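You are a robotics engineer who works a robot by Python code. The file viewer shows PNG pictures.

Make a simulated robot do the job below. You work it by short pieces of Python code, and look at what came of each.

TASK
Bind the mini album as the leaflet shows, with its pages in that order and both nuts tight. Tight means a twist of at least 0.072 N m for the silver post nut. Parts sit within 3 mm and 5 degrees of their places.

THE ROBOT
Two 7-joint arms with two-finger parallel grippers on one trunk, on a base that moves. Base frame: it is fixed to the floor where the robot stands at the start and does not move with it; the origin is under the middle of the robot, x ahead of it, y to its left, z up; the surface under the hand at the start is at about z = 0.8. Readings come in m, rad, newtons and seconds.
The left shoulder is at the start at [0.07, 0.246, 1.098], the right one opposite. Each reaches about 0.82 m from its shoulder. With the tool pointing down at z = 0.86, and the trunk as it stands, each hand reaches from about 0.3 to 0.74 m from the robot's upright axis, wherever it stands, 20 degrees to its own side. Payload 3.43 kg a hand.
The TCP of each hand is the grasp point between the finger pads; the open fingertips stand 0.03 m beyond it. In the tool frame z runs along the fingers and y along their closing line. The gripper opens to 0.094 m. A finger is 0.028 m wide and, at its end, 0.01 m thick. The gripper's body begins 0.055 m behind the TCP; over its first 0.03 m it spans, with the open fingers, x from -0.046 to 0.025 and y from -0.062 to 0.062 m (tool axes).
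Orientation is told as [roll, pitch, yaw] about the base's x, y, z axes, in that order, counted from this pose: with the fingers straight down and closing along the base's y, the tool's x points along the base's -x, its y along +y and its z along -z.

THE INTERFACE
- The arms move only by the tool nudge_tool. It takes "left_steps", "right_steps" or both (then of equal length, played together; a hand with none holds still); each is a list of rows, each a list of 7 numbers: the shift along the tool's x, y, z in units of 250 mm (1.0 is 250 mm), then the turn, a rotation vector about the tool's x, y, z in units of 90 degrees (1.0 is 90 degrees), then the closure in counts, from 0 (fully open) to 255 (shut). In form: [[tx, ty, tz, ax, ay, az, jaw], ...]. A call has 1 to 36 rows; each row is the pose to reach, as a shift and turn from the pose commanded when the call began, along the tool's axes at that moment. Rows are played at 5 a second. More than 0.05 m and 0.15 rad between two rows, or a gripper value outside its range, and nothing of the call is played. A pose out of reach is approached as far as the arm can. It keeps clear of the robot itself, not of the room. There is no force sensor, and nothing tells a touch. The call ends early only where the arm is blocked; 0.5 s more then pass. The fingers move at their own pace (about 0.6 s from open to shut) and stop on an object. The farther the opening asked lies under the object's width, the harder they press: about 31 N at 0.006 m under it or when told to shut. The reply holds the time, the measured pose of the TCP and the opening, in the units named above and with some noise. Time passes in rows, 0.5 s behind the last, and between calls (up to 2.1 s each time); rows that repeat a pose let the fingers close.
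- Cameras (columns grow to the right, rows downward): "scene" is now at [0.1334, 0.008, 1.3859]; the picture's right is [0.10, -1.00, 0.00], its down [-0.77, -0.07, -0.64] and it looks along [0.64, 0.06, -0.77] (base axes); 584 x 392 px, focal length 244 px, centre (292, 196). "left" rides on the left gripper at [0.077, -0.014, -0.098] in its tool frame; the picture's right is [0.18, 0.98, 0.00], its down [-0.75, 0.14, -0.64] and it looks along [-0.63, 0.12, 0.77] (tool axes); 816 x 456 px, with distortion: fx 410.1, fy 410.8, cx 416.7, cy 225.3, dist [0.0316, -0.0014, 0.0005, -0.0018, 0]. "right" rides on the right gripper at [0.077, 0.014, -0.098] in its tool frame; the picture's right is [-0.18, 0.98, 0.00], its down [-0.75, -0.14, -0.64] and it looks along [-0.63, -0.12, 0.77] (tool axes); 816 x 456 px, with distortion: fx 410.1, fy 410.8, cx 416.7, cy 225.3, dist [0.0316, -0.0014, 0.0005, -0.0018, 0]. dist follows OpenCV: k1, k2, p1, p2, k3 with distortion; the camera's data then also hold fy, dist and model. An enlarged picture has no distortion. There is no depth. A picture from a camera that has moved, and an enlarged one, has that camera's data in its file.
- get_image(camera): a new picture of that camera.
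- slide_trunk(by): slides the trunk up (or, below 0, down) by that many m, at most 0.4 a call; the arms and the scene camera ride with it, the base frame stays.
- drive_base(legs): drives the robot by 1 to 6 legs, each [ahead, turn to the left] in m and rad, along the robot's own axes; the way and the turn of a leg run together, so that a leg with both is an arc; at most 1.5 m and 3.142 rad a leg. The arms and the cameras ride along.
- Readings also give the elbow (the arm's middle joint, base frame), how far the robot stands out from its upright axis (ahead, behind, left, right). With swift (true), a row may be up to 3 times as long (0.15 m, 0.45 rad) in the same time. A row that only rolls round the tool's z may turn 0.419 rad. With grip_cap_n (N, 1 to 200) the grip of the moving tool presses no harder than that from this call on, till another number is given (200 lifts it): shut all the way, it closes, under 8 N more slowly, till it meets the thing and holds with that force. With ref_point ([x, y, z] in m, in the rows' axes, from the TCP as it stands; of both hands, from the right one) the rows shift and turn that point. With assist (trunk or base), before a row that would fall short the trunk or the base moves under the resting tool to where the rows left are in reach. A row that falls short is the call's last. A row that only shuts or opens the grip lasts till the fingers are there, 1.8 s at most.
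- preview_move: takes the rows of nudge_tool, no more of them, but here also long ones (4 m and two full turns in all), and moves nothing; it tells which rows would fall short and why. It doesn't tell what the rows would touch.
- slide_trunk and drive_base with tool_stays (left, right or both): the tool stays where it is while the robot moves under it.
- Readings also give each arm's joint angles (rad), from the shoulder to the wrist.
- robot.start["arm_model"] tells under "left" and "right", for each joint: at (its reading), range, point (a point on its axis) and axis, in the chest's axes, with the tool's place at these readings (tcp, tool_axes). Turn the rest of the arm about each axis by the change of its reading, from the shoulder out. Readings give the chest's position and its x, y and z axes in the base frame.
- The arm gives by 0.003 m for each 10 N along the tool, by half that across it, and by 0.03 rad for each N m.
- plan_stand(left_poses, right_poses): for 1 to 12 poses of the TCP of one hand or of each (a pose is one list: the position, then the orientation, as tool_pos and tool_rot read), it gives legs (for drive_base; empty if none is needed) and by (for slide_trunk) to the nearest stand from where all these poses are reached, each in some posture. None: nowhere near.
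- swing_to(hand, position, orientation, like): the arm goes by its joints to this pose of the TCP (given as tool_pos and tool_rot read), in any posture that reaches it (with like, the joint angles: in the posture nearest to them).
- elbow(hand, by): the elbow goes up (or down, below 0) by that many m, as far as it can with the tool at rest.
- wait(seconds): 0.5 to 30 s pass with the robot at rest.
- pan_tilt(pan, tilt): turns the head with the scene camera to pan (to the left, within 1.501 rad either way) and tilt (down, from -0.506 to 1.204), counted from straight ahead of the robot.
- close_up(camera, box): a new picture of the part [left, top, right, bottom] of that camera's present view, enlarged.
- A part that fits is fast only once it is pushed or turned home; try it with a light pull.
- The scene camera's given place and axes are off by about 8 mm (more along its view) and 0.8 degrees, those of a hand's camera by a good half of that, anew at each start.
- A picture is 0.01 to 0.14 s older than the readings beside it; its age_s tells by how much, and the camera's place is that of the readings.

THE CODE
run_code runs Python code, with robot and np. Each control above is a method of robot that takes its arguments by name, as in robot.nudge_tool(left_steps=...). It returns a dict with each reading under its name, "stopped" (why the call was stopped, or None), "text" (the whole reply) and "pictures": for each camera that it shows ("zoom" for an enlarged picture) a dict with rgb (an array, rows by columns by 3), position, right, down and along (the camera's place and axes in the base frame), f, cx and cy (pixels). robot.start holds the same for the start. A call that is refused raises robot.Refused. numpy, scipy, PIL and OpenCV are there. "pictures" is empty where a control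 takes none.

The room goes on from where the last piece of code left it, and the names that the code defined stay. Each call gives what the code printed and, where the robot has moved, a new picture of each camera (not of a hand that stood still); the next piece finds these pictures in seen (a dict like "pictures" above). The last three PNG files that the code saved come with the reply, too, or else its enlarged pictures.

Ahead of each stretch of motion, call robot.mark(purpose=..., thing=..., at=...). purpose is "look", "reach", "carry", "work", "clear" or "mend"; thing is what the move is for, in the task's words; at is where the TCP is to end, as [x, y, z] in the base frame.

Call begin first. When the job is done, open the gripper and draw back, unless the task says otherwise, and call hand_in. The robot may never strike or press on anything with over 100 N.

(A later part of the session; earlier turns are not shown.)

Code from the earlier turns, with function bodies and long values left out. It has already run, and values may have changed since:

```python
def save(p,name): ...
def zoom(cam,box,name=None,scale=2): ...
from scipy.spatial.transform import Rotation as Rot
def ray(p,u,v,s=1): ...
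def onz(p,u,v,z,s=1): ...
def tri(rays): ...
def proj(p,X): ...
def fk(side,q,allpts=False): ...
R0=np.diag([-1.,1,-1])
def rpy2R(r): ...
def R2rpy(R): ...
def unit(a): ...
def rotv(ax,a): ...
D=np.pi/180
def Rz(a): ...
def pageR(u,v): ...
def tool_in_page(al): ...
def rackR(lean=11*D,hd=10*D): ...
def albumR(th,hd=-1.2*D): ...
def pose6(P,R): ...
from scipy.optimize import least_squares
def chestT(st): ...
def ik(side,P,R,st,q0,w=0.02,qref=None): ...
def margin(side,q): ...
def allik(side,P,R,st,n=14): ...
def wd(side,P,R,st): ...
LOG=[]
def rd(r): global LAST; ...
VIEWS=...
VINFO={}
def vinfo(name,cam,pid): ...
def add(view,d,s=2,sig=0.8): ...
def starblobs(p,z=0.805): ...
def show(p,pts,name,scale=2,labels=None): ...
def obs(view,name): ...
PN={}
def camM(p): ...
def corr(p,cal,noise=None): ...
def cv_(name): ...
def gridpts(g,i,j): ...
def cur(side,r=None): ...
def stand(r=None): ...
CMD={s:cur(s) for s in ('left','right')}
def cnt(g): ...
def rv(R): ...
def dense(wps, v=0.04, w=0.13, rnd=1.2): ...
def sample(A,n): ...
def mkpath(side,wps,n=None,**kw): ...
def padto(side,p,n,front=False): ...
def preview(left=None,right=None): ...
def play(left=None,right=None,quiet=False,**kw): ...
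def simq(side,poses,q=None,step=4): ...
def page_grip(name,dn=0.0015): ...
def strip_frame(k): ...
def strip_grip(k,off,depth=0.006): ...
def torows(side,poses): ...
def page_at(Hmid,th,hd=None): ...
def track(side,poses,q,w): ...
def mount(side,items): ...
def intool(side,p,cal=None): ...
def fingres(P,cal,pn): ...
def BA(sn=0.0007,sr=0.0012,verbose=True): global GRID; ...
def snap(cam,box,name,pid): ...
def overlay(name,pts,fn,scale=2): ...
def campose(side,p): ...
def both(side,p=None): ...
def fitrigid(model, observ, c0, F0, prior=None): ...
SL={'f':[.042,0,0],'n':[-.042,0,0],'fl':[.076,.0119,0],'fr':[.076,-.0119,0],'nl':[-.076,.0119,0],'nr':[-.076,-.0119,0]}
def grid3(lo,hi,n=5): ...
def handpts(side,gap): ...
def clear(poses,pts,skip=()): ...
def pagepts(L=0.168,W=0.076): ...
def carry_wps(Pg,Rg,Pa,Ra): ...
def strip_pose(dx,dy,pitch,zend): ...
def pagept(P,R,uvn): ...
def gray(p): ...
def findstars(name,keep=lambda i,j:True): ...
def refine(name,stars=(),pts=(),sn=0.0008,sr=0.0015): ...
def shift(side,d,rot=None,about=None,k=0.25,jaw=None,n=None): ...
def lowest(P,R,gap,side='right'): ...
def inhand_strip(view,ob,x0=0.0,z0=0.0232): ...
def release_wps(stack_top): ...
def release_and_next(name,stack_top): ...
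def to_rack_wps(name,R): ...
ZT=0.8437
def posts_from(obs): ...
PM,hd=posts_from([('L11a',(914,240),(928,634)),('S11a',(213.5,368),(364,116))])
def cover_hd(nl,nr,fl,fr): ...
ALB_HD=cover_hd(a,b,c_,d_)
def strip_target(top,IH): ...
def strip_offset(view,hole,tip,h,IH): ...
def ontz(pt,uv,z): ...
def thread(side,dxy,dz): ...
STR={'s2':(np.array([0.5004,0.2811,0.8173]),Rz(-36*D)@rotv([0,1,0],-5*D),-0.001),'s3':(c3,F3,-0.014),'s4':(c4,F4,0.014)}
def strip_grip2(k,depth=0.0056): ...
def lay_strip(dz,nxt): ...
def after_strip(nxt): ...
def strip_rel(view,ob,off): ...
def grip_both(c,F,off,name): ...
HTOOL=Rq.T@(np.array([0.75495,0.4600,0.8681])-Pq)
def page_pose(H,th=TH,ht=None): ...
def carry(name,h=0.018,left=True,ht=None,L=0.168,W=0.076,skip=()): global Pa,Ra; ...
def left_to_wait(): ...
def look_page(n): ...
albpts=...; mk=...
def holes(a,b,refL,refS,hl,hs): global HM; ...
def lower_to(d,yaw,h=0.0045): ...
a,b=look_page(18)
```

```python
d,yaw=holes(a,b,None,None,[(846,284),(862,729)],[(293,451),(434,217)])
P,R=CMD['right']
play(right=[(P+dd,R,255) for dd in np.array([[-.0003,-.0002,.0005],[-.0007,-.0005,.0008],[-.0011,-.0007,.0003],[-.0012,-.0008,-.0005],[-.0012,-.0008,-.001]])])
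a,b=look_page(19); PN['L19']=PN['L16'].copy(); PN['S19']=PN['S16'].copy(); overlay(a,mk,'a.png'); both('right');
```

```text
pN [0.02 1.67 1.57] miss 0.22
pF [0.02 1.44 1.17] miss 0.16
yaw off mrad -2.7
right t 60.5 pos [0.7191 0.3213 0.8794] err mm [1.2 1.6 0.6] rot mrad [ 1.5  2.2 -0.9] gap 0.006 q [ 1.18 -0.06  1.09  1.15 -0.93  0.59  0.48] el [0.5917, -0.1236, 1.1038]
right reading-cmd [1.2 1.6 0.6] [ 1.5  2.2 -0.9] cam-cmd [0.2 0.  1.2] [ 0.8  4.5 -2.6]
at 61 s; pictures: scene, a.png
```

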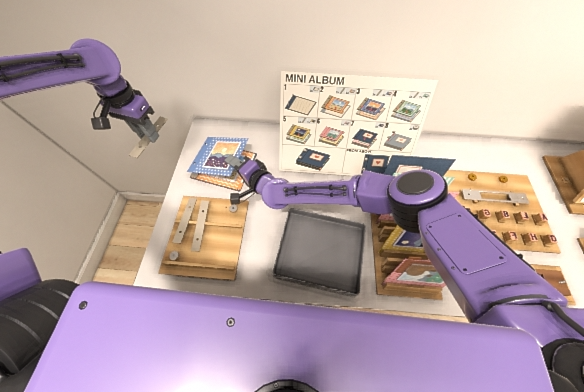

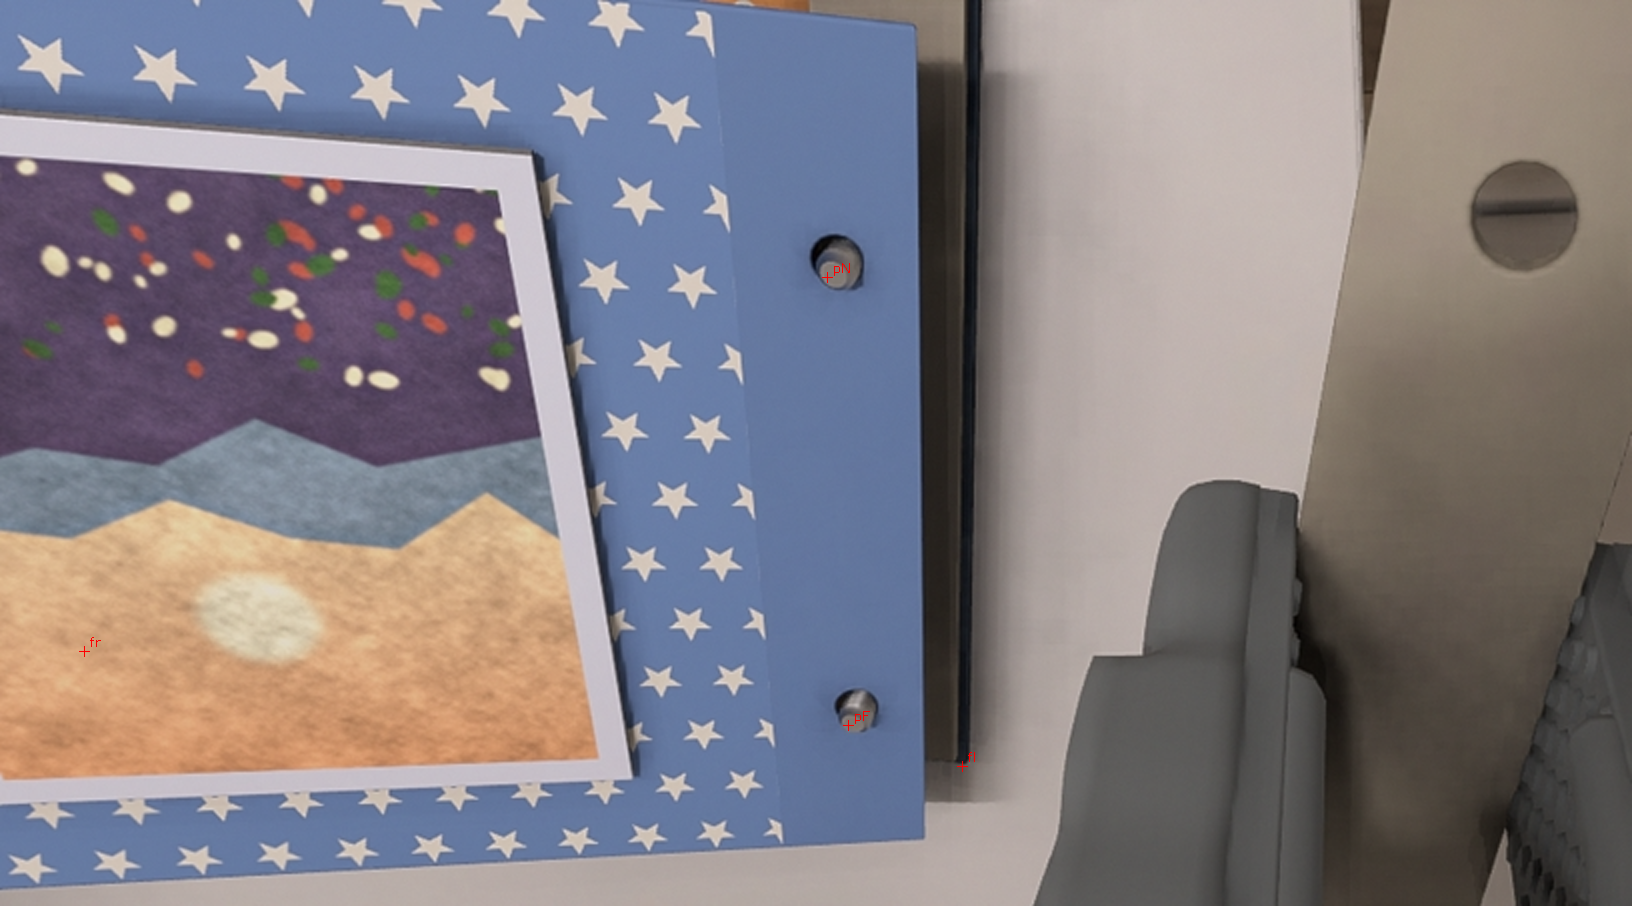

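```python
def samepose(new,ref):
    for k in ('position','right','down','along'): VIEWS[new][k]=VIEWS[ref][k]
    PN[VINFO[new][1]]=PN.get(VINFO[ref][1],np.zeros(6)).copy()
def lower_page(dz,ex=1.5*D,dxy=(0,0)):
    P,R=CMD['right']; H=P+R@HTOOL; vax=np.array([np.cos(ALB_HD),np.sin(ALB_HD),0]); Q=rotv(vax,-ex)
    return mkpath('right',[(H+Q@(P-H)+[dxy[0],dxy[1],-dz],Q@R,255,0.17)],rnd=0.6)
GONE=['orange','blue']
def finish_page(name,nxt,dz,stack_top,dxy=(0,0)):
    p1=lower_page(dz,dxy=dxy); sv=CMD['right']; CMD['right']=p1[-1][:2]
    pR=release_and_next(nxt,stack_top); CMD['right']=sv
    print(len(p1),len(pR),clear(p1+pR,handpts('right',0.023),tuple(GONE)+(nxt,)))
    play(right=p1)
    r=preview(right=pR); assert 'every row' in r['text']
    robot.mark(purpose='clear',thing=name+' page',at=[float(x) for x in pR[8][0]])
    play(right=pR[:9],quiet=True)
    if nxt:
        robot.mark(purpose='reach',thing=('front cover' if nxt=='cover' else nxt+' page'),at=[float(x) for x in pR[-1][0]])
        play(right=pR[9:])
finish_page('blue','green',0.021,0.8095,dxy=(0.0004,0.0003))
def look_album(n):
    snap('left',[170,0,560,340],f'L{n}a',f'L{n}'); snap('scene',[178,135,268,195],f'S{n}a',f'S{n}'); snap('left',[340,10,540,340],f'L{n}b',f'L{n}')
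    mk=albpts(); print(overlay(f'L{n}a',mk,'a.png'));print(overlay(f'S{n}a',mk,'b.png'))
look_album(20)
```

```text
opening 0.056 low finger 0.8147581088974478
4 34 {'leaflet': (0.053, 10), 'table': (0.024, 7), 'tray': (0.028, 11), 'board': (0.015, 3), 'pink': (0.012, 37), 'cover': (0.01, 34)}
right t 61.7 pos [0.7195 0.3197 0.8611] err mm [ 1.2 -1.4 -0.5] rot mrad [-0.8  1.8 -0.9] gap 0.006 q [ 1.15 -0.09  1.08  1.08 -0.95  0.56  0.51] el [0.5845, -0.1176, 1.0962]
preview 34 rows: every row is in reach
right t 70.2 pos [ 0.7557 -0.2218  0.9743] err mm [-0.2  0.6 -1.1] rot mrad [ 5.4  1.2 -2.3] gap 0.0228 q [ 1.58  1.23  1.35  1.64 -0.62 -1.62 -0.76] el [0.5117, -0.4491, 1.2205]
{'pN': [573.3, 187.7], 'pF': [586.8, 505.1], 'nl': [675.3, -33.9], 'fl': [667.0, 535.0], 'nr': [-220.8, -206.7], 'fr': [48.0, 452.6]}
{'pN': [208.5, 353.5], 'pF': [359.4, 99.5], 'nl': [145.2, 549.6], 'fl': [419.0, 81.4], 'nr': [802.9, 729.5], 'fr': [1029.0, 233.7]}
at 70 s; pictures: scene, right, a.png, b.png
```

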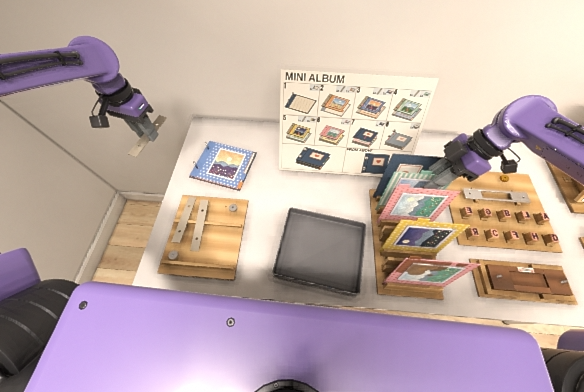

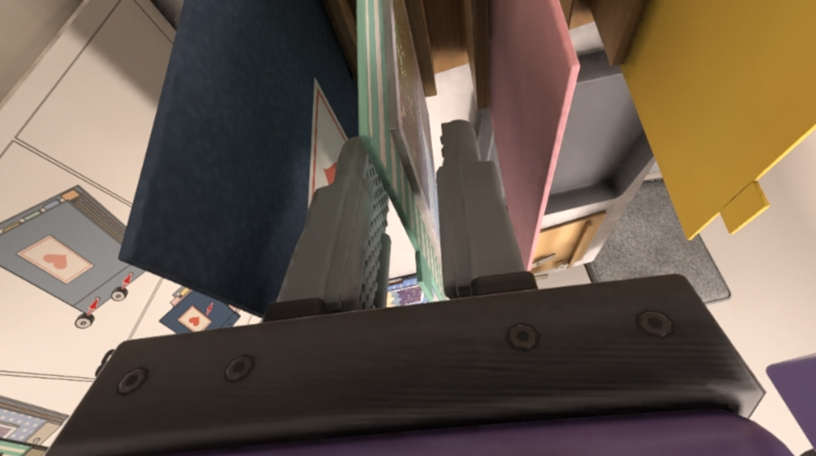

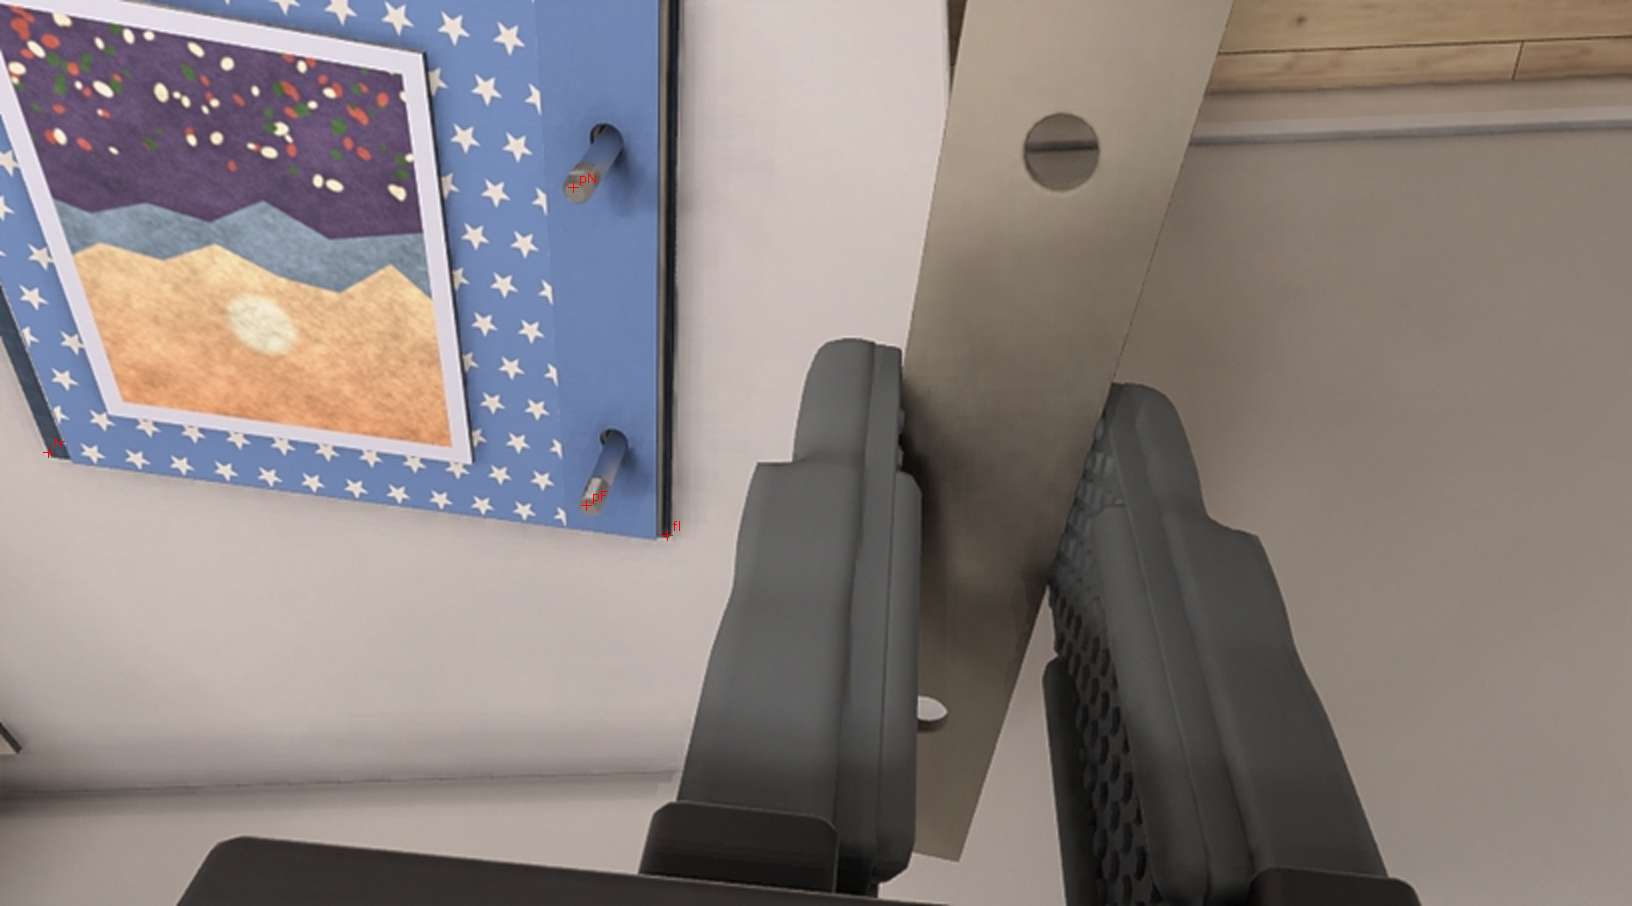

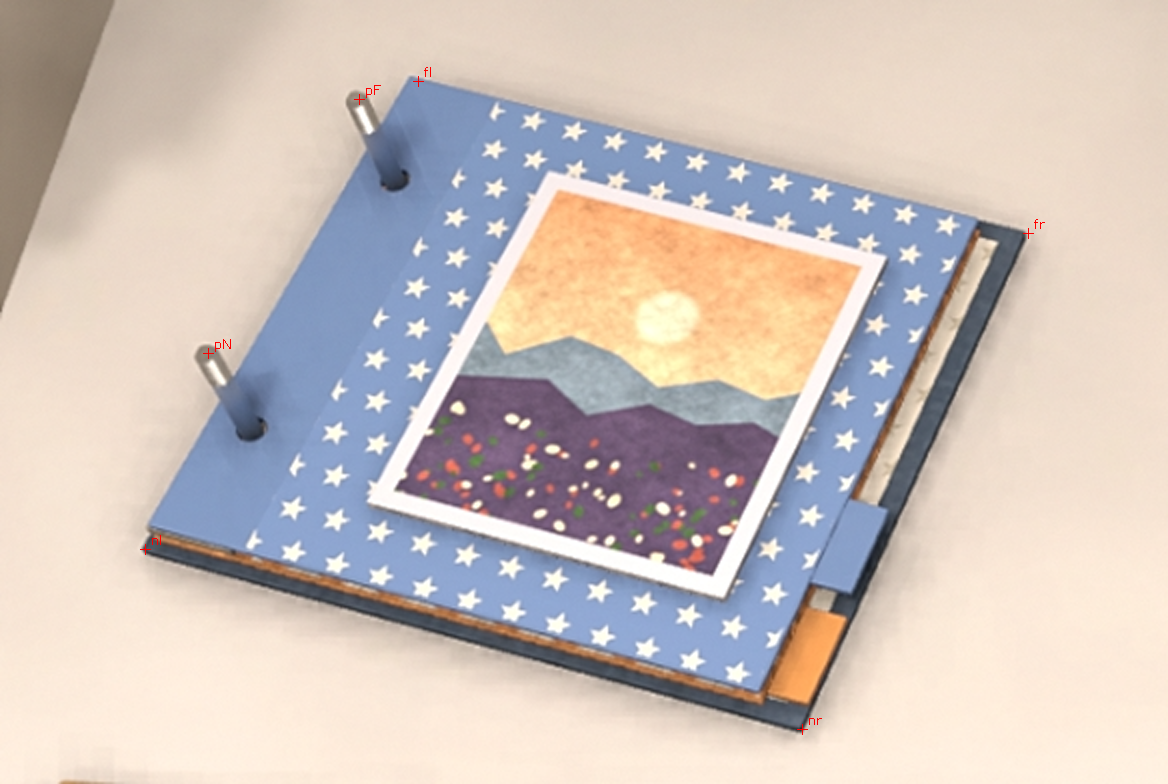

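```python
def fit_album(obs):
    global PM,ALB_HD
    sv=PM.copy(),ALB_HD
    def f(x):
        global PM,ALB_HD
        PM=sv[0]+[x[0],x[1],0]; ALB_HD=sv[1]+x[2]; mk=albpts()
        return np.concatenate([proj(cv_(v),mk[k])[0]-np.array(uv)/2 for v,d in obs.items() for k,uv in d.items()])
    s=least_squares(f,np.zeros(3),x_scale=[.001,.001,.01]); f(s.x); print('album',PM,round(ALB_HD,4),'moved',np.round(s.x*1e3,1),np.round(s.fun,1))
fit_album({'S20a':{'nl':(142,548),'nr':(800,730),'fr':(1026,232),'pN':(205,351),'pF':(356,97)},'L20a':{'pN':(575,192),'pF':(590,508),'fl':(671,538),'fr':(51,456)}})
snap('left',[395,0,535,110],'L20c','L20'); snap('left',[375,235,465,335],'L20d','L20'); show(VIEWS['L20c'],[],'a.png'); show(VIEWS['L20d'],[],'b.png')
```

```text
album [0.7518 0.463  0.8437] -0.0253 moved [ 0.5  0.9 -0.5] [ 0.4 -0.4  0.  -1.4  0.3 -0.1  0.5  0.1  0.6  0.2  1.4 -0.7  0.1 -0.5 -0.6 -0.7  0.3 -0.9]
at 70 s; pictures: a.png, b.png
```

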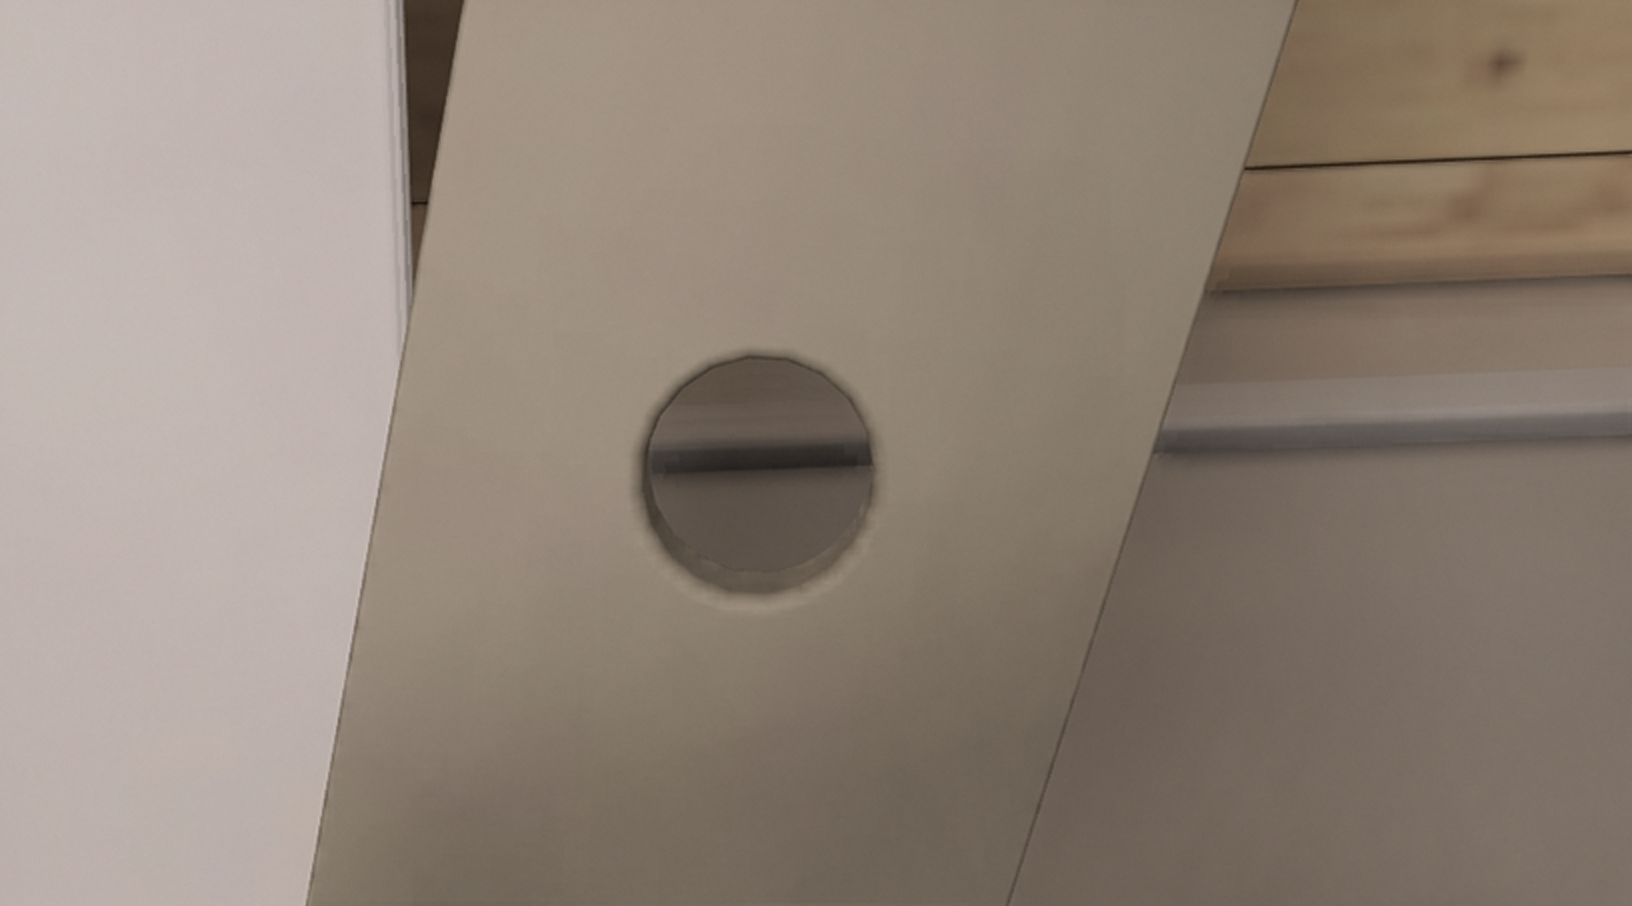

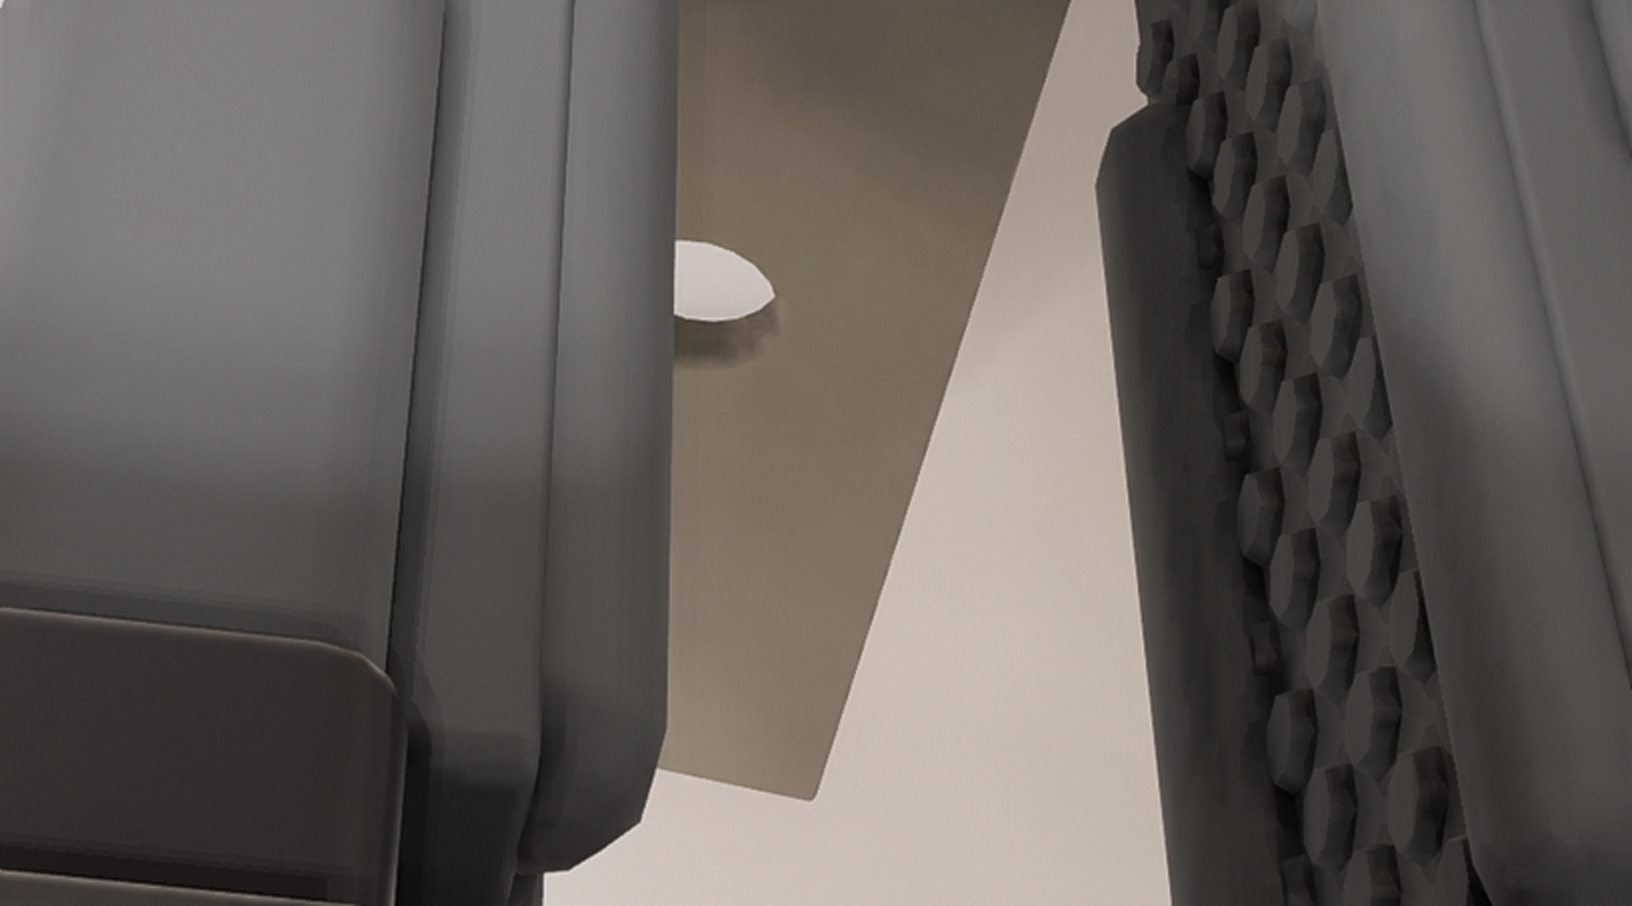

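```python
def inhand_strip2(pts,lines,x0=0.0):
    # pts: (view,key,u,v); lines: (view,key1,key2,u,v)
    F0=R0.T; c0=np.array([x0,0,0.0234]); T={v:intool('left',VIEWS[v]) for v in {o[0] for o in pts+lines}}
    def f(x):
        F=F0@Rot.from_rotvec(x[3:]).as_matrix(); c=c0+x[:3]; r=[]
        for v,k,u,w in pts:
            r+=list((proj(T[v],c+F@SL[k])[0]-np.array([u,w])/2)*1500/T[v]['f'])
        for v,k1,k2,u,w in lines:
            A,B=proj(T[v],np.array([c+F@SL[k1],c+F@SL[k2]])); t=unit(B-A); q=np.array([u,w])/2-A; r.append((t[0]*q[1]-t[1]*q[0])*1500/T[v]['f']*2)
        return np.r_[r,x/np.array([.02,.001,.004,.3,.05,.01])]
    s=least_squares(f,np.zeros(6),x_scale=[.001]*3+[.01]*3); x=s.x
    c,F=c0+x[:3],F0@Rot.from_rotvec(x[3:]).as_matrix(); print('in hand',np.round(c*1e3,1),'roll,pitch,yaw deg',np.round(x[3:]/D,1),np.round(s.fun[:-6],1)); return c,F
IH=inhand_strip2([('L20c','n',760,474),('L20d','f',697,301),('L20d','fl',814,802)],
 [('L20c','nr','fr',464,0),('L20c','nr','fr',307,905),('L20c','nl','fl',1298,0),('L20c','nl','fl',1009,905),('L20d','nl','fl',1071,0),('L20d','nl','fl',819,790),('L20d','fl','fr',658,768),('L20d','fl','fr',808,800)])
inhand_strip2([('L10b','n',861.5,125),('L10b','f',727,710),('L10b','fl',763,861)],[('L10b','nr','fr',758,0),('L10b','nr','fr',703,345),('L10b','nl','fl',1018,0),('L10b','nl','fl',912,367),('L10b','fl','fr',707,857)]);
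```

```text
in hand [ 0.7 -0.3 21.3] roll,pitch,yaw deg [ 7.2  2.  -0.2] [-0.3 -0.  -0.9 -0.2  0.5 -0.2  0.2 -0.1  0.1 -0.4  0.6 -0.   0.1  0. ]
in hand [ 0.3 -0.1 22.5] roll,pitch,yaw deg [-0.1 -0.1  0.4] [-1.5 -0.8 -0.5  2.6  3.1  1.5  1.1 -0.5  1.6 -3.  -1.3]
at 70 s; pictures: none, as the robot has not moved
```

```python
for k in ('fl','fr','nl','nr'): SL[k][1]=np.sign(SL[k][1])*0.012
IH=inhand_strip2([('L20c','n',760,474),('L20d','f',697,301),('L20d','fl',814,802)],
 [('L20c','nr','fr',464,0),('L20c','nr','fr',307,905),('L20c','nl','fl',1298,0),('L20c','nl','fl',1009,905),('L20d','nl','fl',1071,0),('L20d','nl','fl',819,790),('L20d','fl','fr',658,768),('L20d','fl','fr',808,800)])
def look_strip(n,box=(416,25,496,85)):
    snap('left',list(box),f'L{n}b',f'L{n}'); snap('scene',[178,135,258,195],f'S{n}a',f'S{n}'); both('left',VIEWS[f'L{n}b'])
    mk=albpts(); overlay(f'L{n}b',{'pN':mk['pN']},'a.png'); print(overlay(f'S{n}a',mk,'b.png'))
def hover_strip(thing,n,box=(416,25,496,85)):
    Ph,Rh=strip_target(ZT+0.009,IH)
    pL=mkpath('left',[(Ph+[0,0,0.03],Rh,255,0.8),(Ph,Rh,255,0.25)])
    r=preview(left=pL); assert 'every row' in r['text']
    robot.mark(purpose='carry',thing=thing,at=[float(x) for x in Ph-[0,0,0.032]])
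    play(left=pL); look_strip(n,box)
hover_strip('second spacer strip',21)
```

```text
in hand [ 0.4 -0.2 22. ] roll,pitch,yaw deg [ 6.9  1.7 -0.3] [-0.3  0.1 -1.1 -0.9  0.6 -0.2  0.6 -0.7  0.1 -0.3  0.7  0.2  0.4 -0.1]
preview 10 rows: every row is in reach
left t 72.6 pos [0.7515 0.4664 0.8733] err mm [-0.2  0.5 -1.2] rot mrad [ 4.5 -3.1 -3.7] gap 0.0226 q [ 1.78  0.7   0.66  1.18 -0.61 -1.07  0.25] el [0.4624, 0.4809, 1.2424]
left reading-cmd [-0.2  0.5 -1.2] [ 4.5 -3.1 -3.7] cam-cmd [-0.7 -0.1 -0.4] [ 3.9 -6.6 -2.5]
{'pN': [266.8, 348.1], 'pF': [419.2, 92.3], 'nl': [203.0, 545.8], 'fl': [479.6, 74.4], 'nr': [865.7, 727.3], 'fr': [1094.1, 228.0]}
at 73 s; pictures: scene, left, a.png, b.png
```

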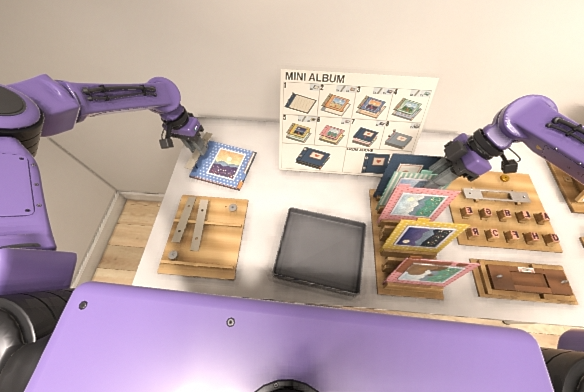

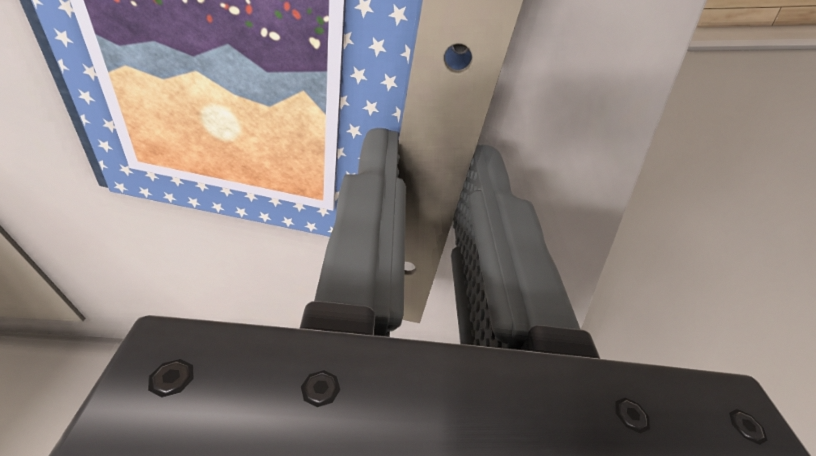

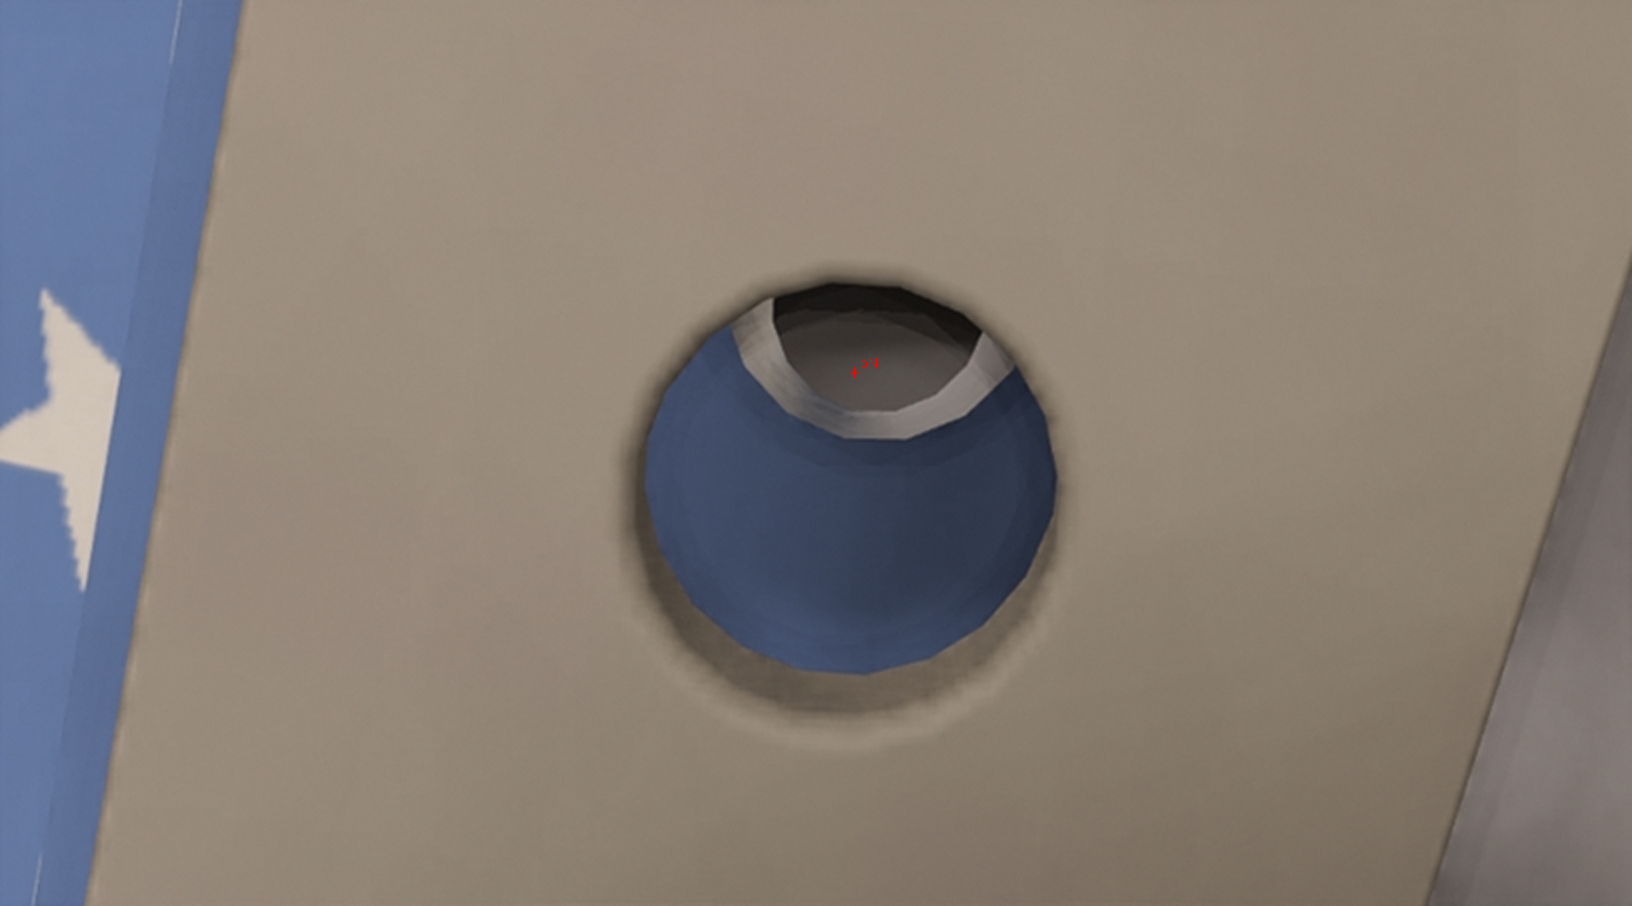

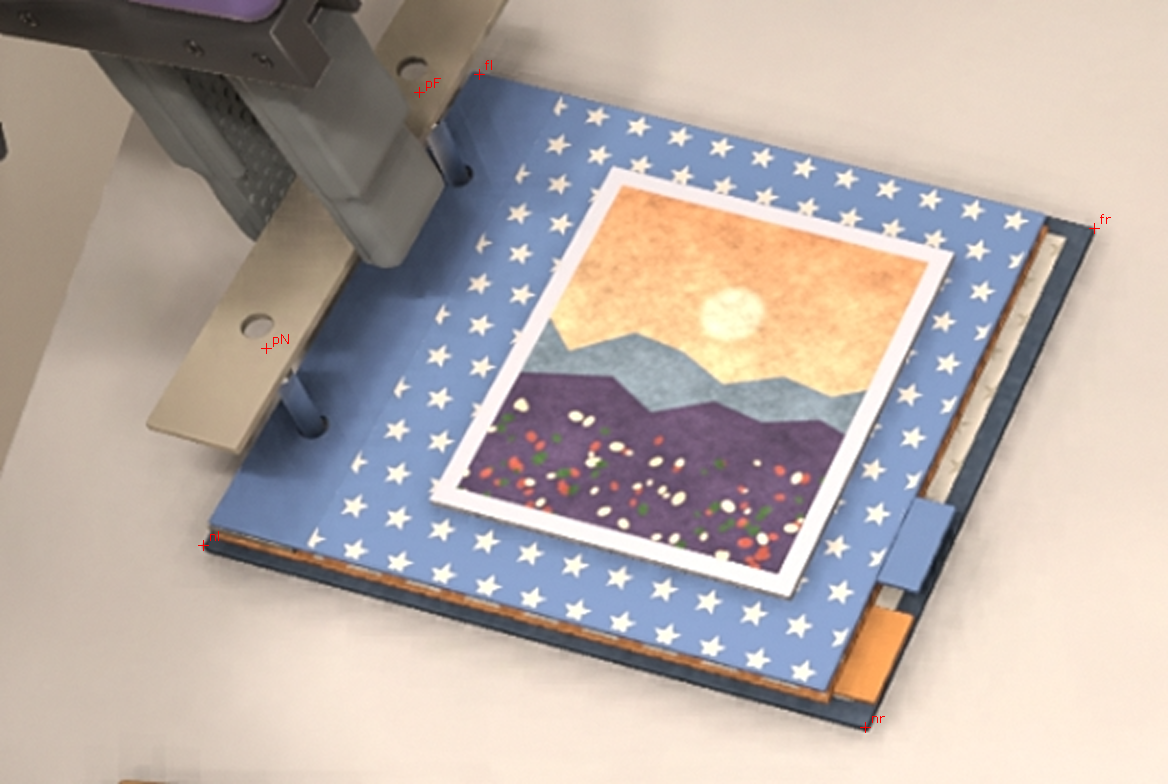

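```python
def strip_solve(n,hole,tip,sN,sF,refS):
    mk=albpts(); S=f'S{n}a'; refine(S,[],[(mk[k],uv) for k,uv in refS.items()]); ps=cv_(S); pl=cv_(f'L{n}b')
    o,dt=ray(pl,*tip,2); _,dh=ray(pl,*hole,2); T=o+dt*(ZT-o[2])/dt[2]; res=[]
    for h in np.arange(0.0,0.0141,0.0005):
        dl=(o+dh*(ZT+h-o[2])/dh[2]-T)[:2]; ds=(onz(ps,*sN,ZT+h,2)-mk['pN'])[:2]; res.append((np.linalg.norm(dl-ds),h,dl,ds))
    e,h,dl,ds=min(res,key=lambda r:r[0]); print('h',h,'left',np.round(dl*1e3,2),'scene',np.round(ds*1e3,2),'far',np.round((onz(ps,*sF,ZT+h,2)-mk['pF'])[:2]*1e3,2) if sF else '')
    return dl,h
dl,h=strip_solve(21,(848,498),(879,302),(257,326),(413,69),{'nl':(204,547),'nr':(868,728),'fr':(1095,230)})
```

```text
S21a 3 noise [-0.1  0.2  0.1  0.2 -0.3 -0. ] rms px 0.29
h 0.009000000000000001 left [ 0.59 -0.14] scene [ 0.54 -0.18] far [ 0.64 -0.6 ]
at 73 s; pictures: none, as the robot has not moved
```

```python
play(left=thread('left',np.array([-0.0008,0.0003]),0.009)); look_strip(22)
```

```text
left t 73.8 pos [0.7514 0.4655 0.8652] err mm [ 0.5 -0.7 -0.3] rot mrad [ 4.5 -3.1 -3.7] gap 0.0226 q [ 1.75  0.69  0.66  1.16 -0.61 -1.05  0.23] el [0.4674, 0.4777, 1.2379]
left reading-cmd [ 0.5 -0.7 -0.3] [ 4.5 -3.1 -3.7] cam-cmd [ 0.8 -0.2 -0.5] [ 4.2 -5.  -3.1]
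{'pN': [266.7, 348.1], 'pF': [419.1, 92.3], 'nl': [202.9, 545.9], 'fl': [479.5, 74.3], 'nr': [865.6, 727.3], 'fr': [1094.0, 228.0]}
at 74 s; pictures: scene, left, a.png, b.png
```

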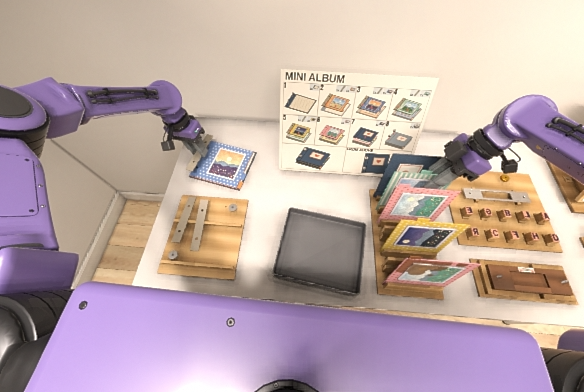

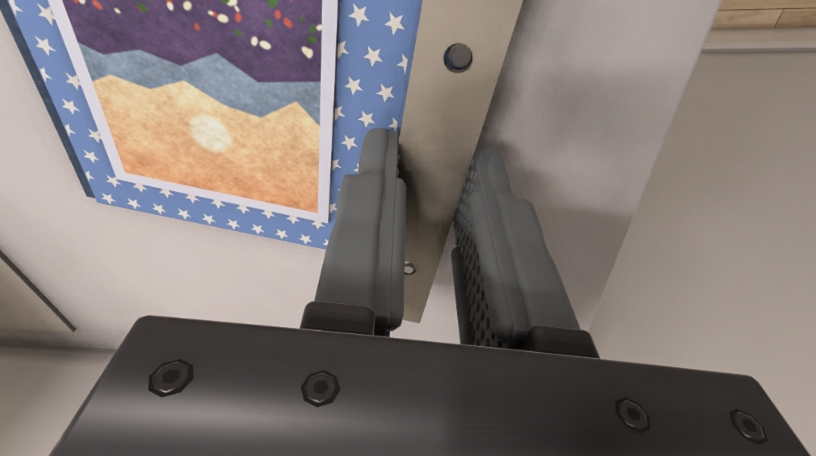

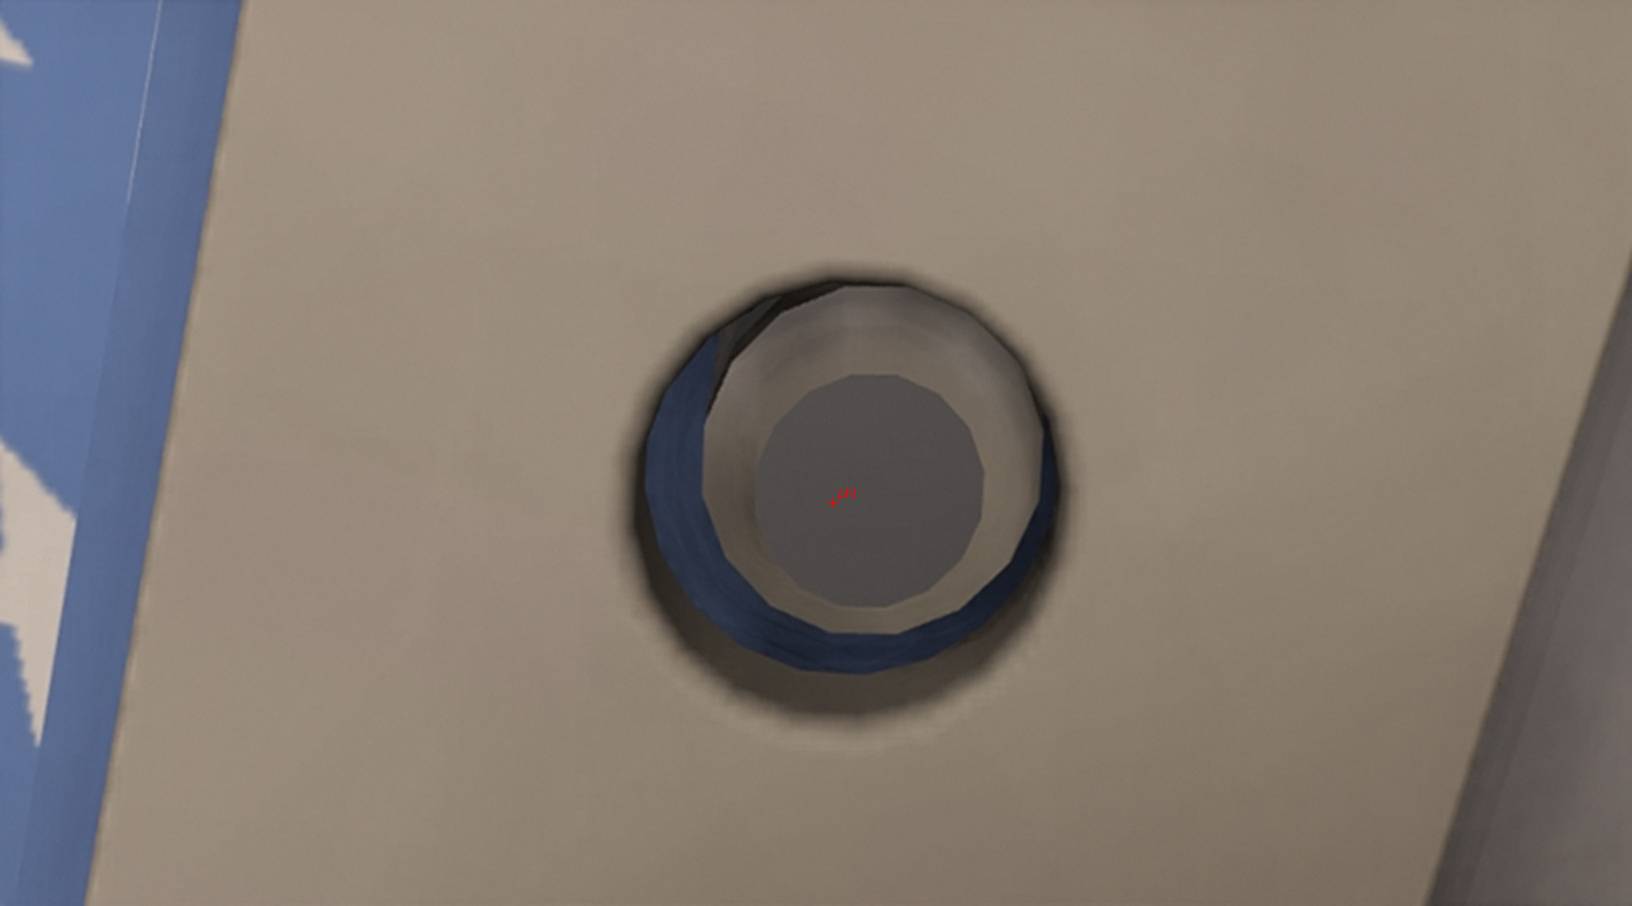

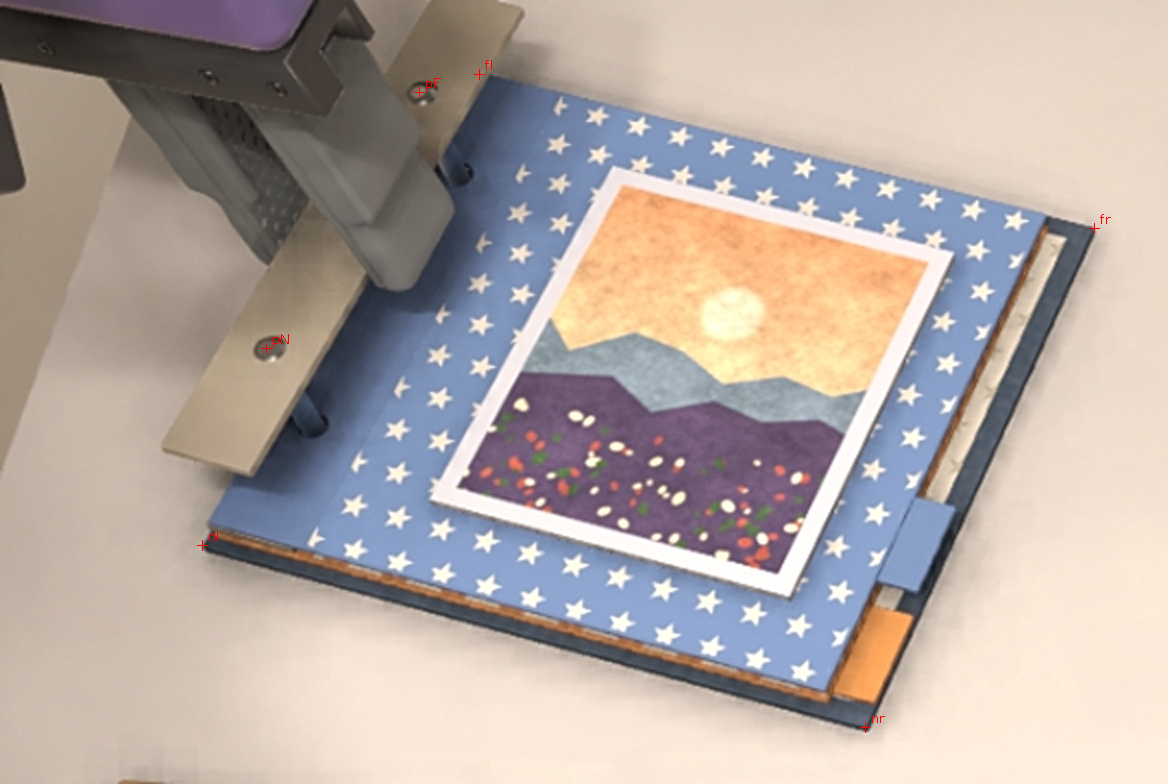

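```python
def next_strip(k,thing,n):
    robot.mark(purpose='reach',thing=thing,at=[float(x) for x in strip_grip2(k)[0]])
    pL=after_strip(strip_grip2(k)); r=preview(left=pL); assert 'every row' in r['text']
    play(left=pL)
    snap('left',[300,0,620,330],f'L{n}a',f'L{n}'); both('left',VIEWS[f'L{n}a'])
    c,F,_=STR[k]; print(overlay(f'L{n}a',{q:c+F@SL[q] for q in SL},'a.png'))
    snap('scene',[178,135,268,195],f'S{n}a',f'S{n}'); print(overlay(f'S{n}a',albpts(),'b.png'))
play(left=lay_strip(0.021,None))
GS=cnt(0.033)
next_strip('s3','third spacer strip',23)
```

```text
left t 75.2 pos [0.7507 0.4645 0.8445] err mm [-0.2 -1.7  0. ] rot mrad [ 4.5 -1.1 -3.7] gap 0.0348 q [ 1.7   0.67  0.66  1.12 -0.6  -1.03  0.2 ] el [0.4734, 0.472, 1.2275]
preview 13 rows: every row is in reach
left t 78.2 pos [0.5033 0.3587 0.872 ] err mm [-1.8 -0.6 -0.7] rot mrad [ 1.9 -5.2 -0.9] gap 0.0336 q [ 2.37  0.99  0.06  2.41 -1.89 -0.84  1.66] el [0.3542, 0.5333, 1.3127]
left reading-cmd [-1.8 -0.6 -0.7] [ 1.9 -5.2 -0.9] cam-cmd [-0.5 -1.   0.8] [ 1.4 -3.7 -1.7]
{'f': [664.0, 665.4], 'n': [767.7, 189.4], 'fl': [697.1, 799.7], 'fr': [574.6, 786.0], 'nl': [939.6, -96.1], 'nr': [727.3, -141.6]}
{'pN': [204.4, 348.2], 'pF': [355.8, 94.2], 'nl': [141.0, 544.6], 'fl': [415.7, 76.4], 'nr': [799.1, 724.8], 'fr': [1026.0, 229.1]}
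at 78 s; pictures: scene, left, a.png, b.png
```

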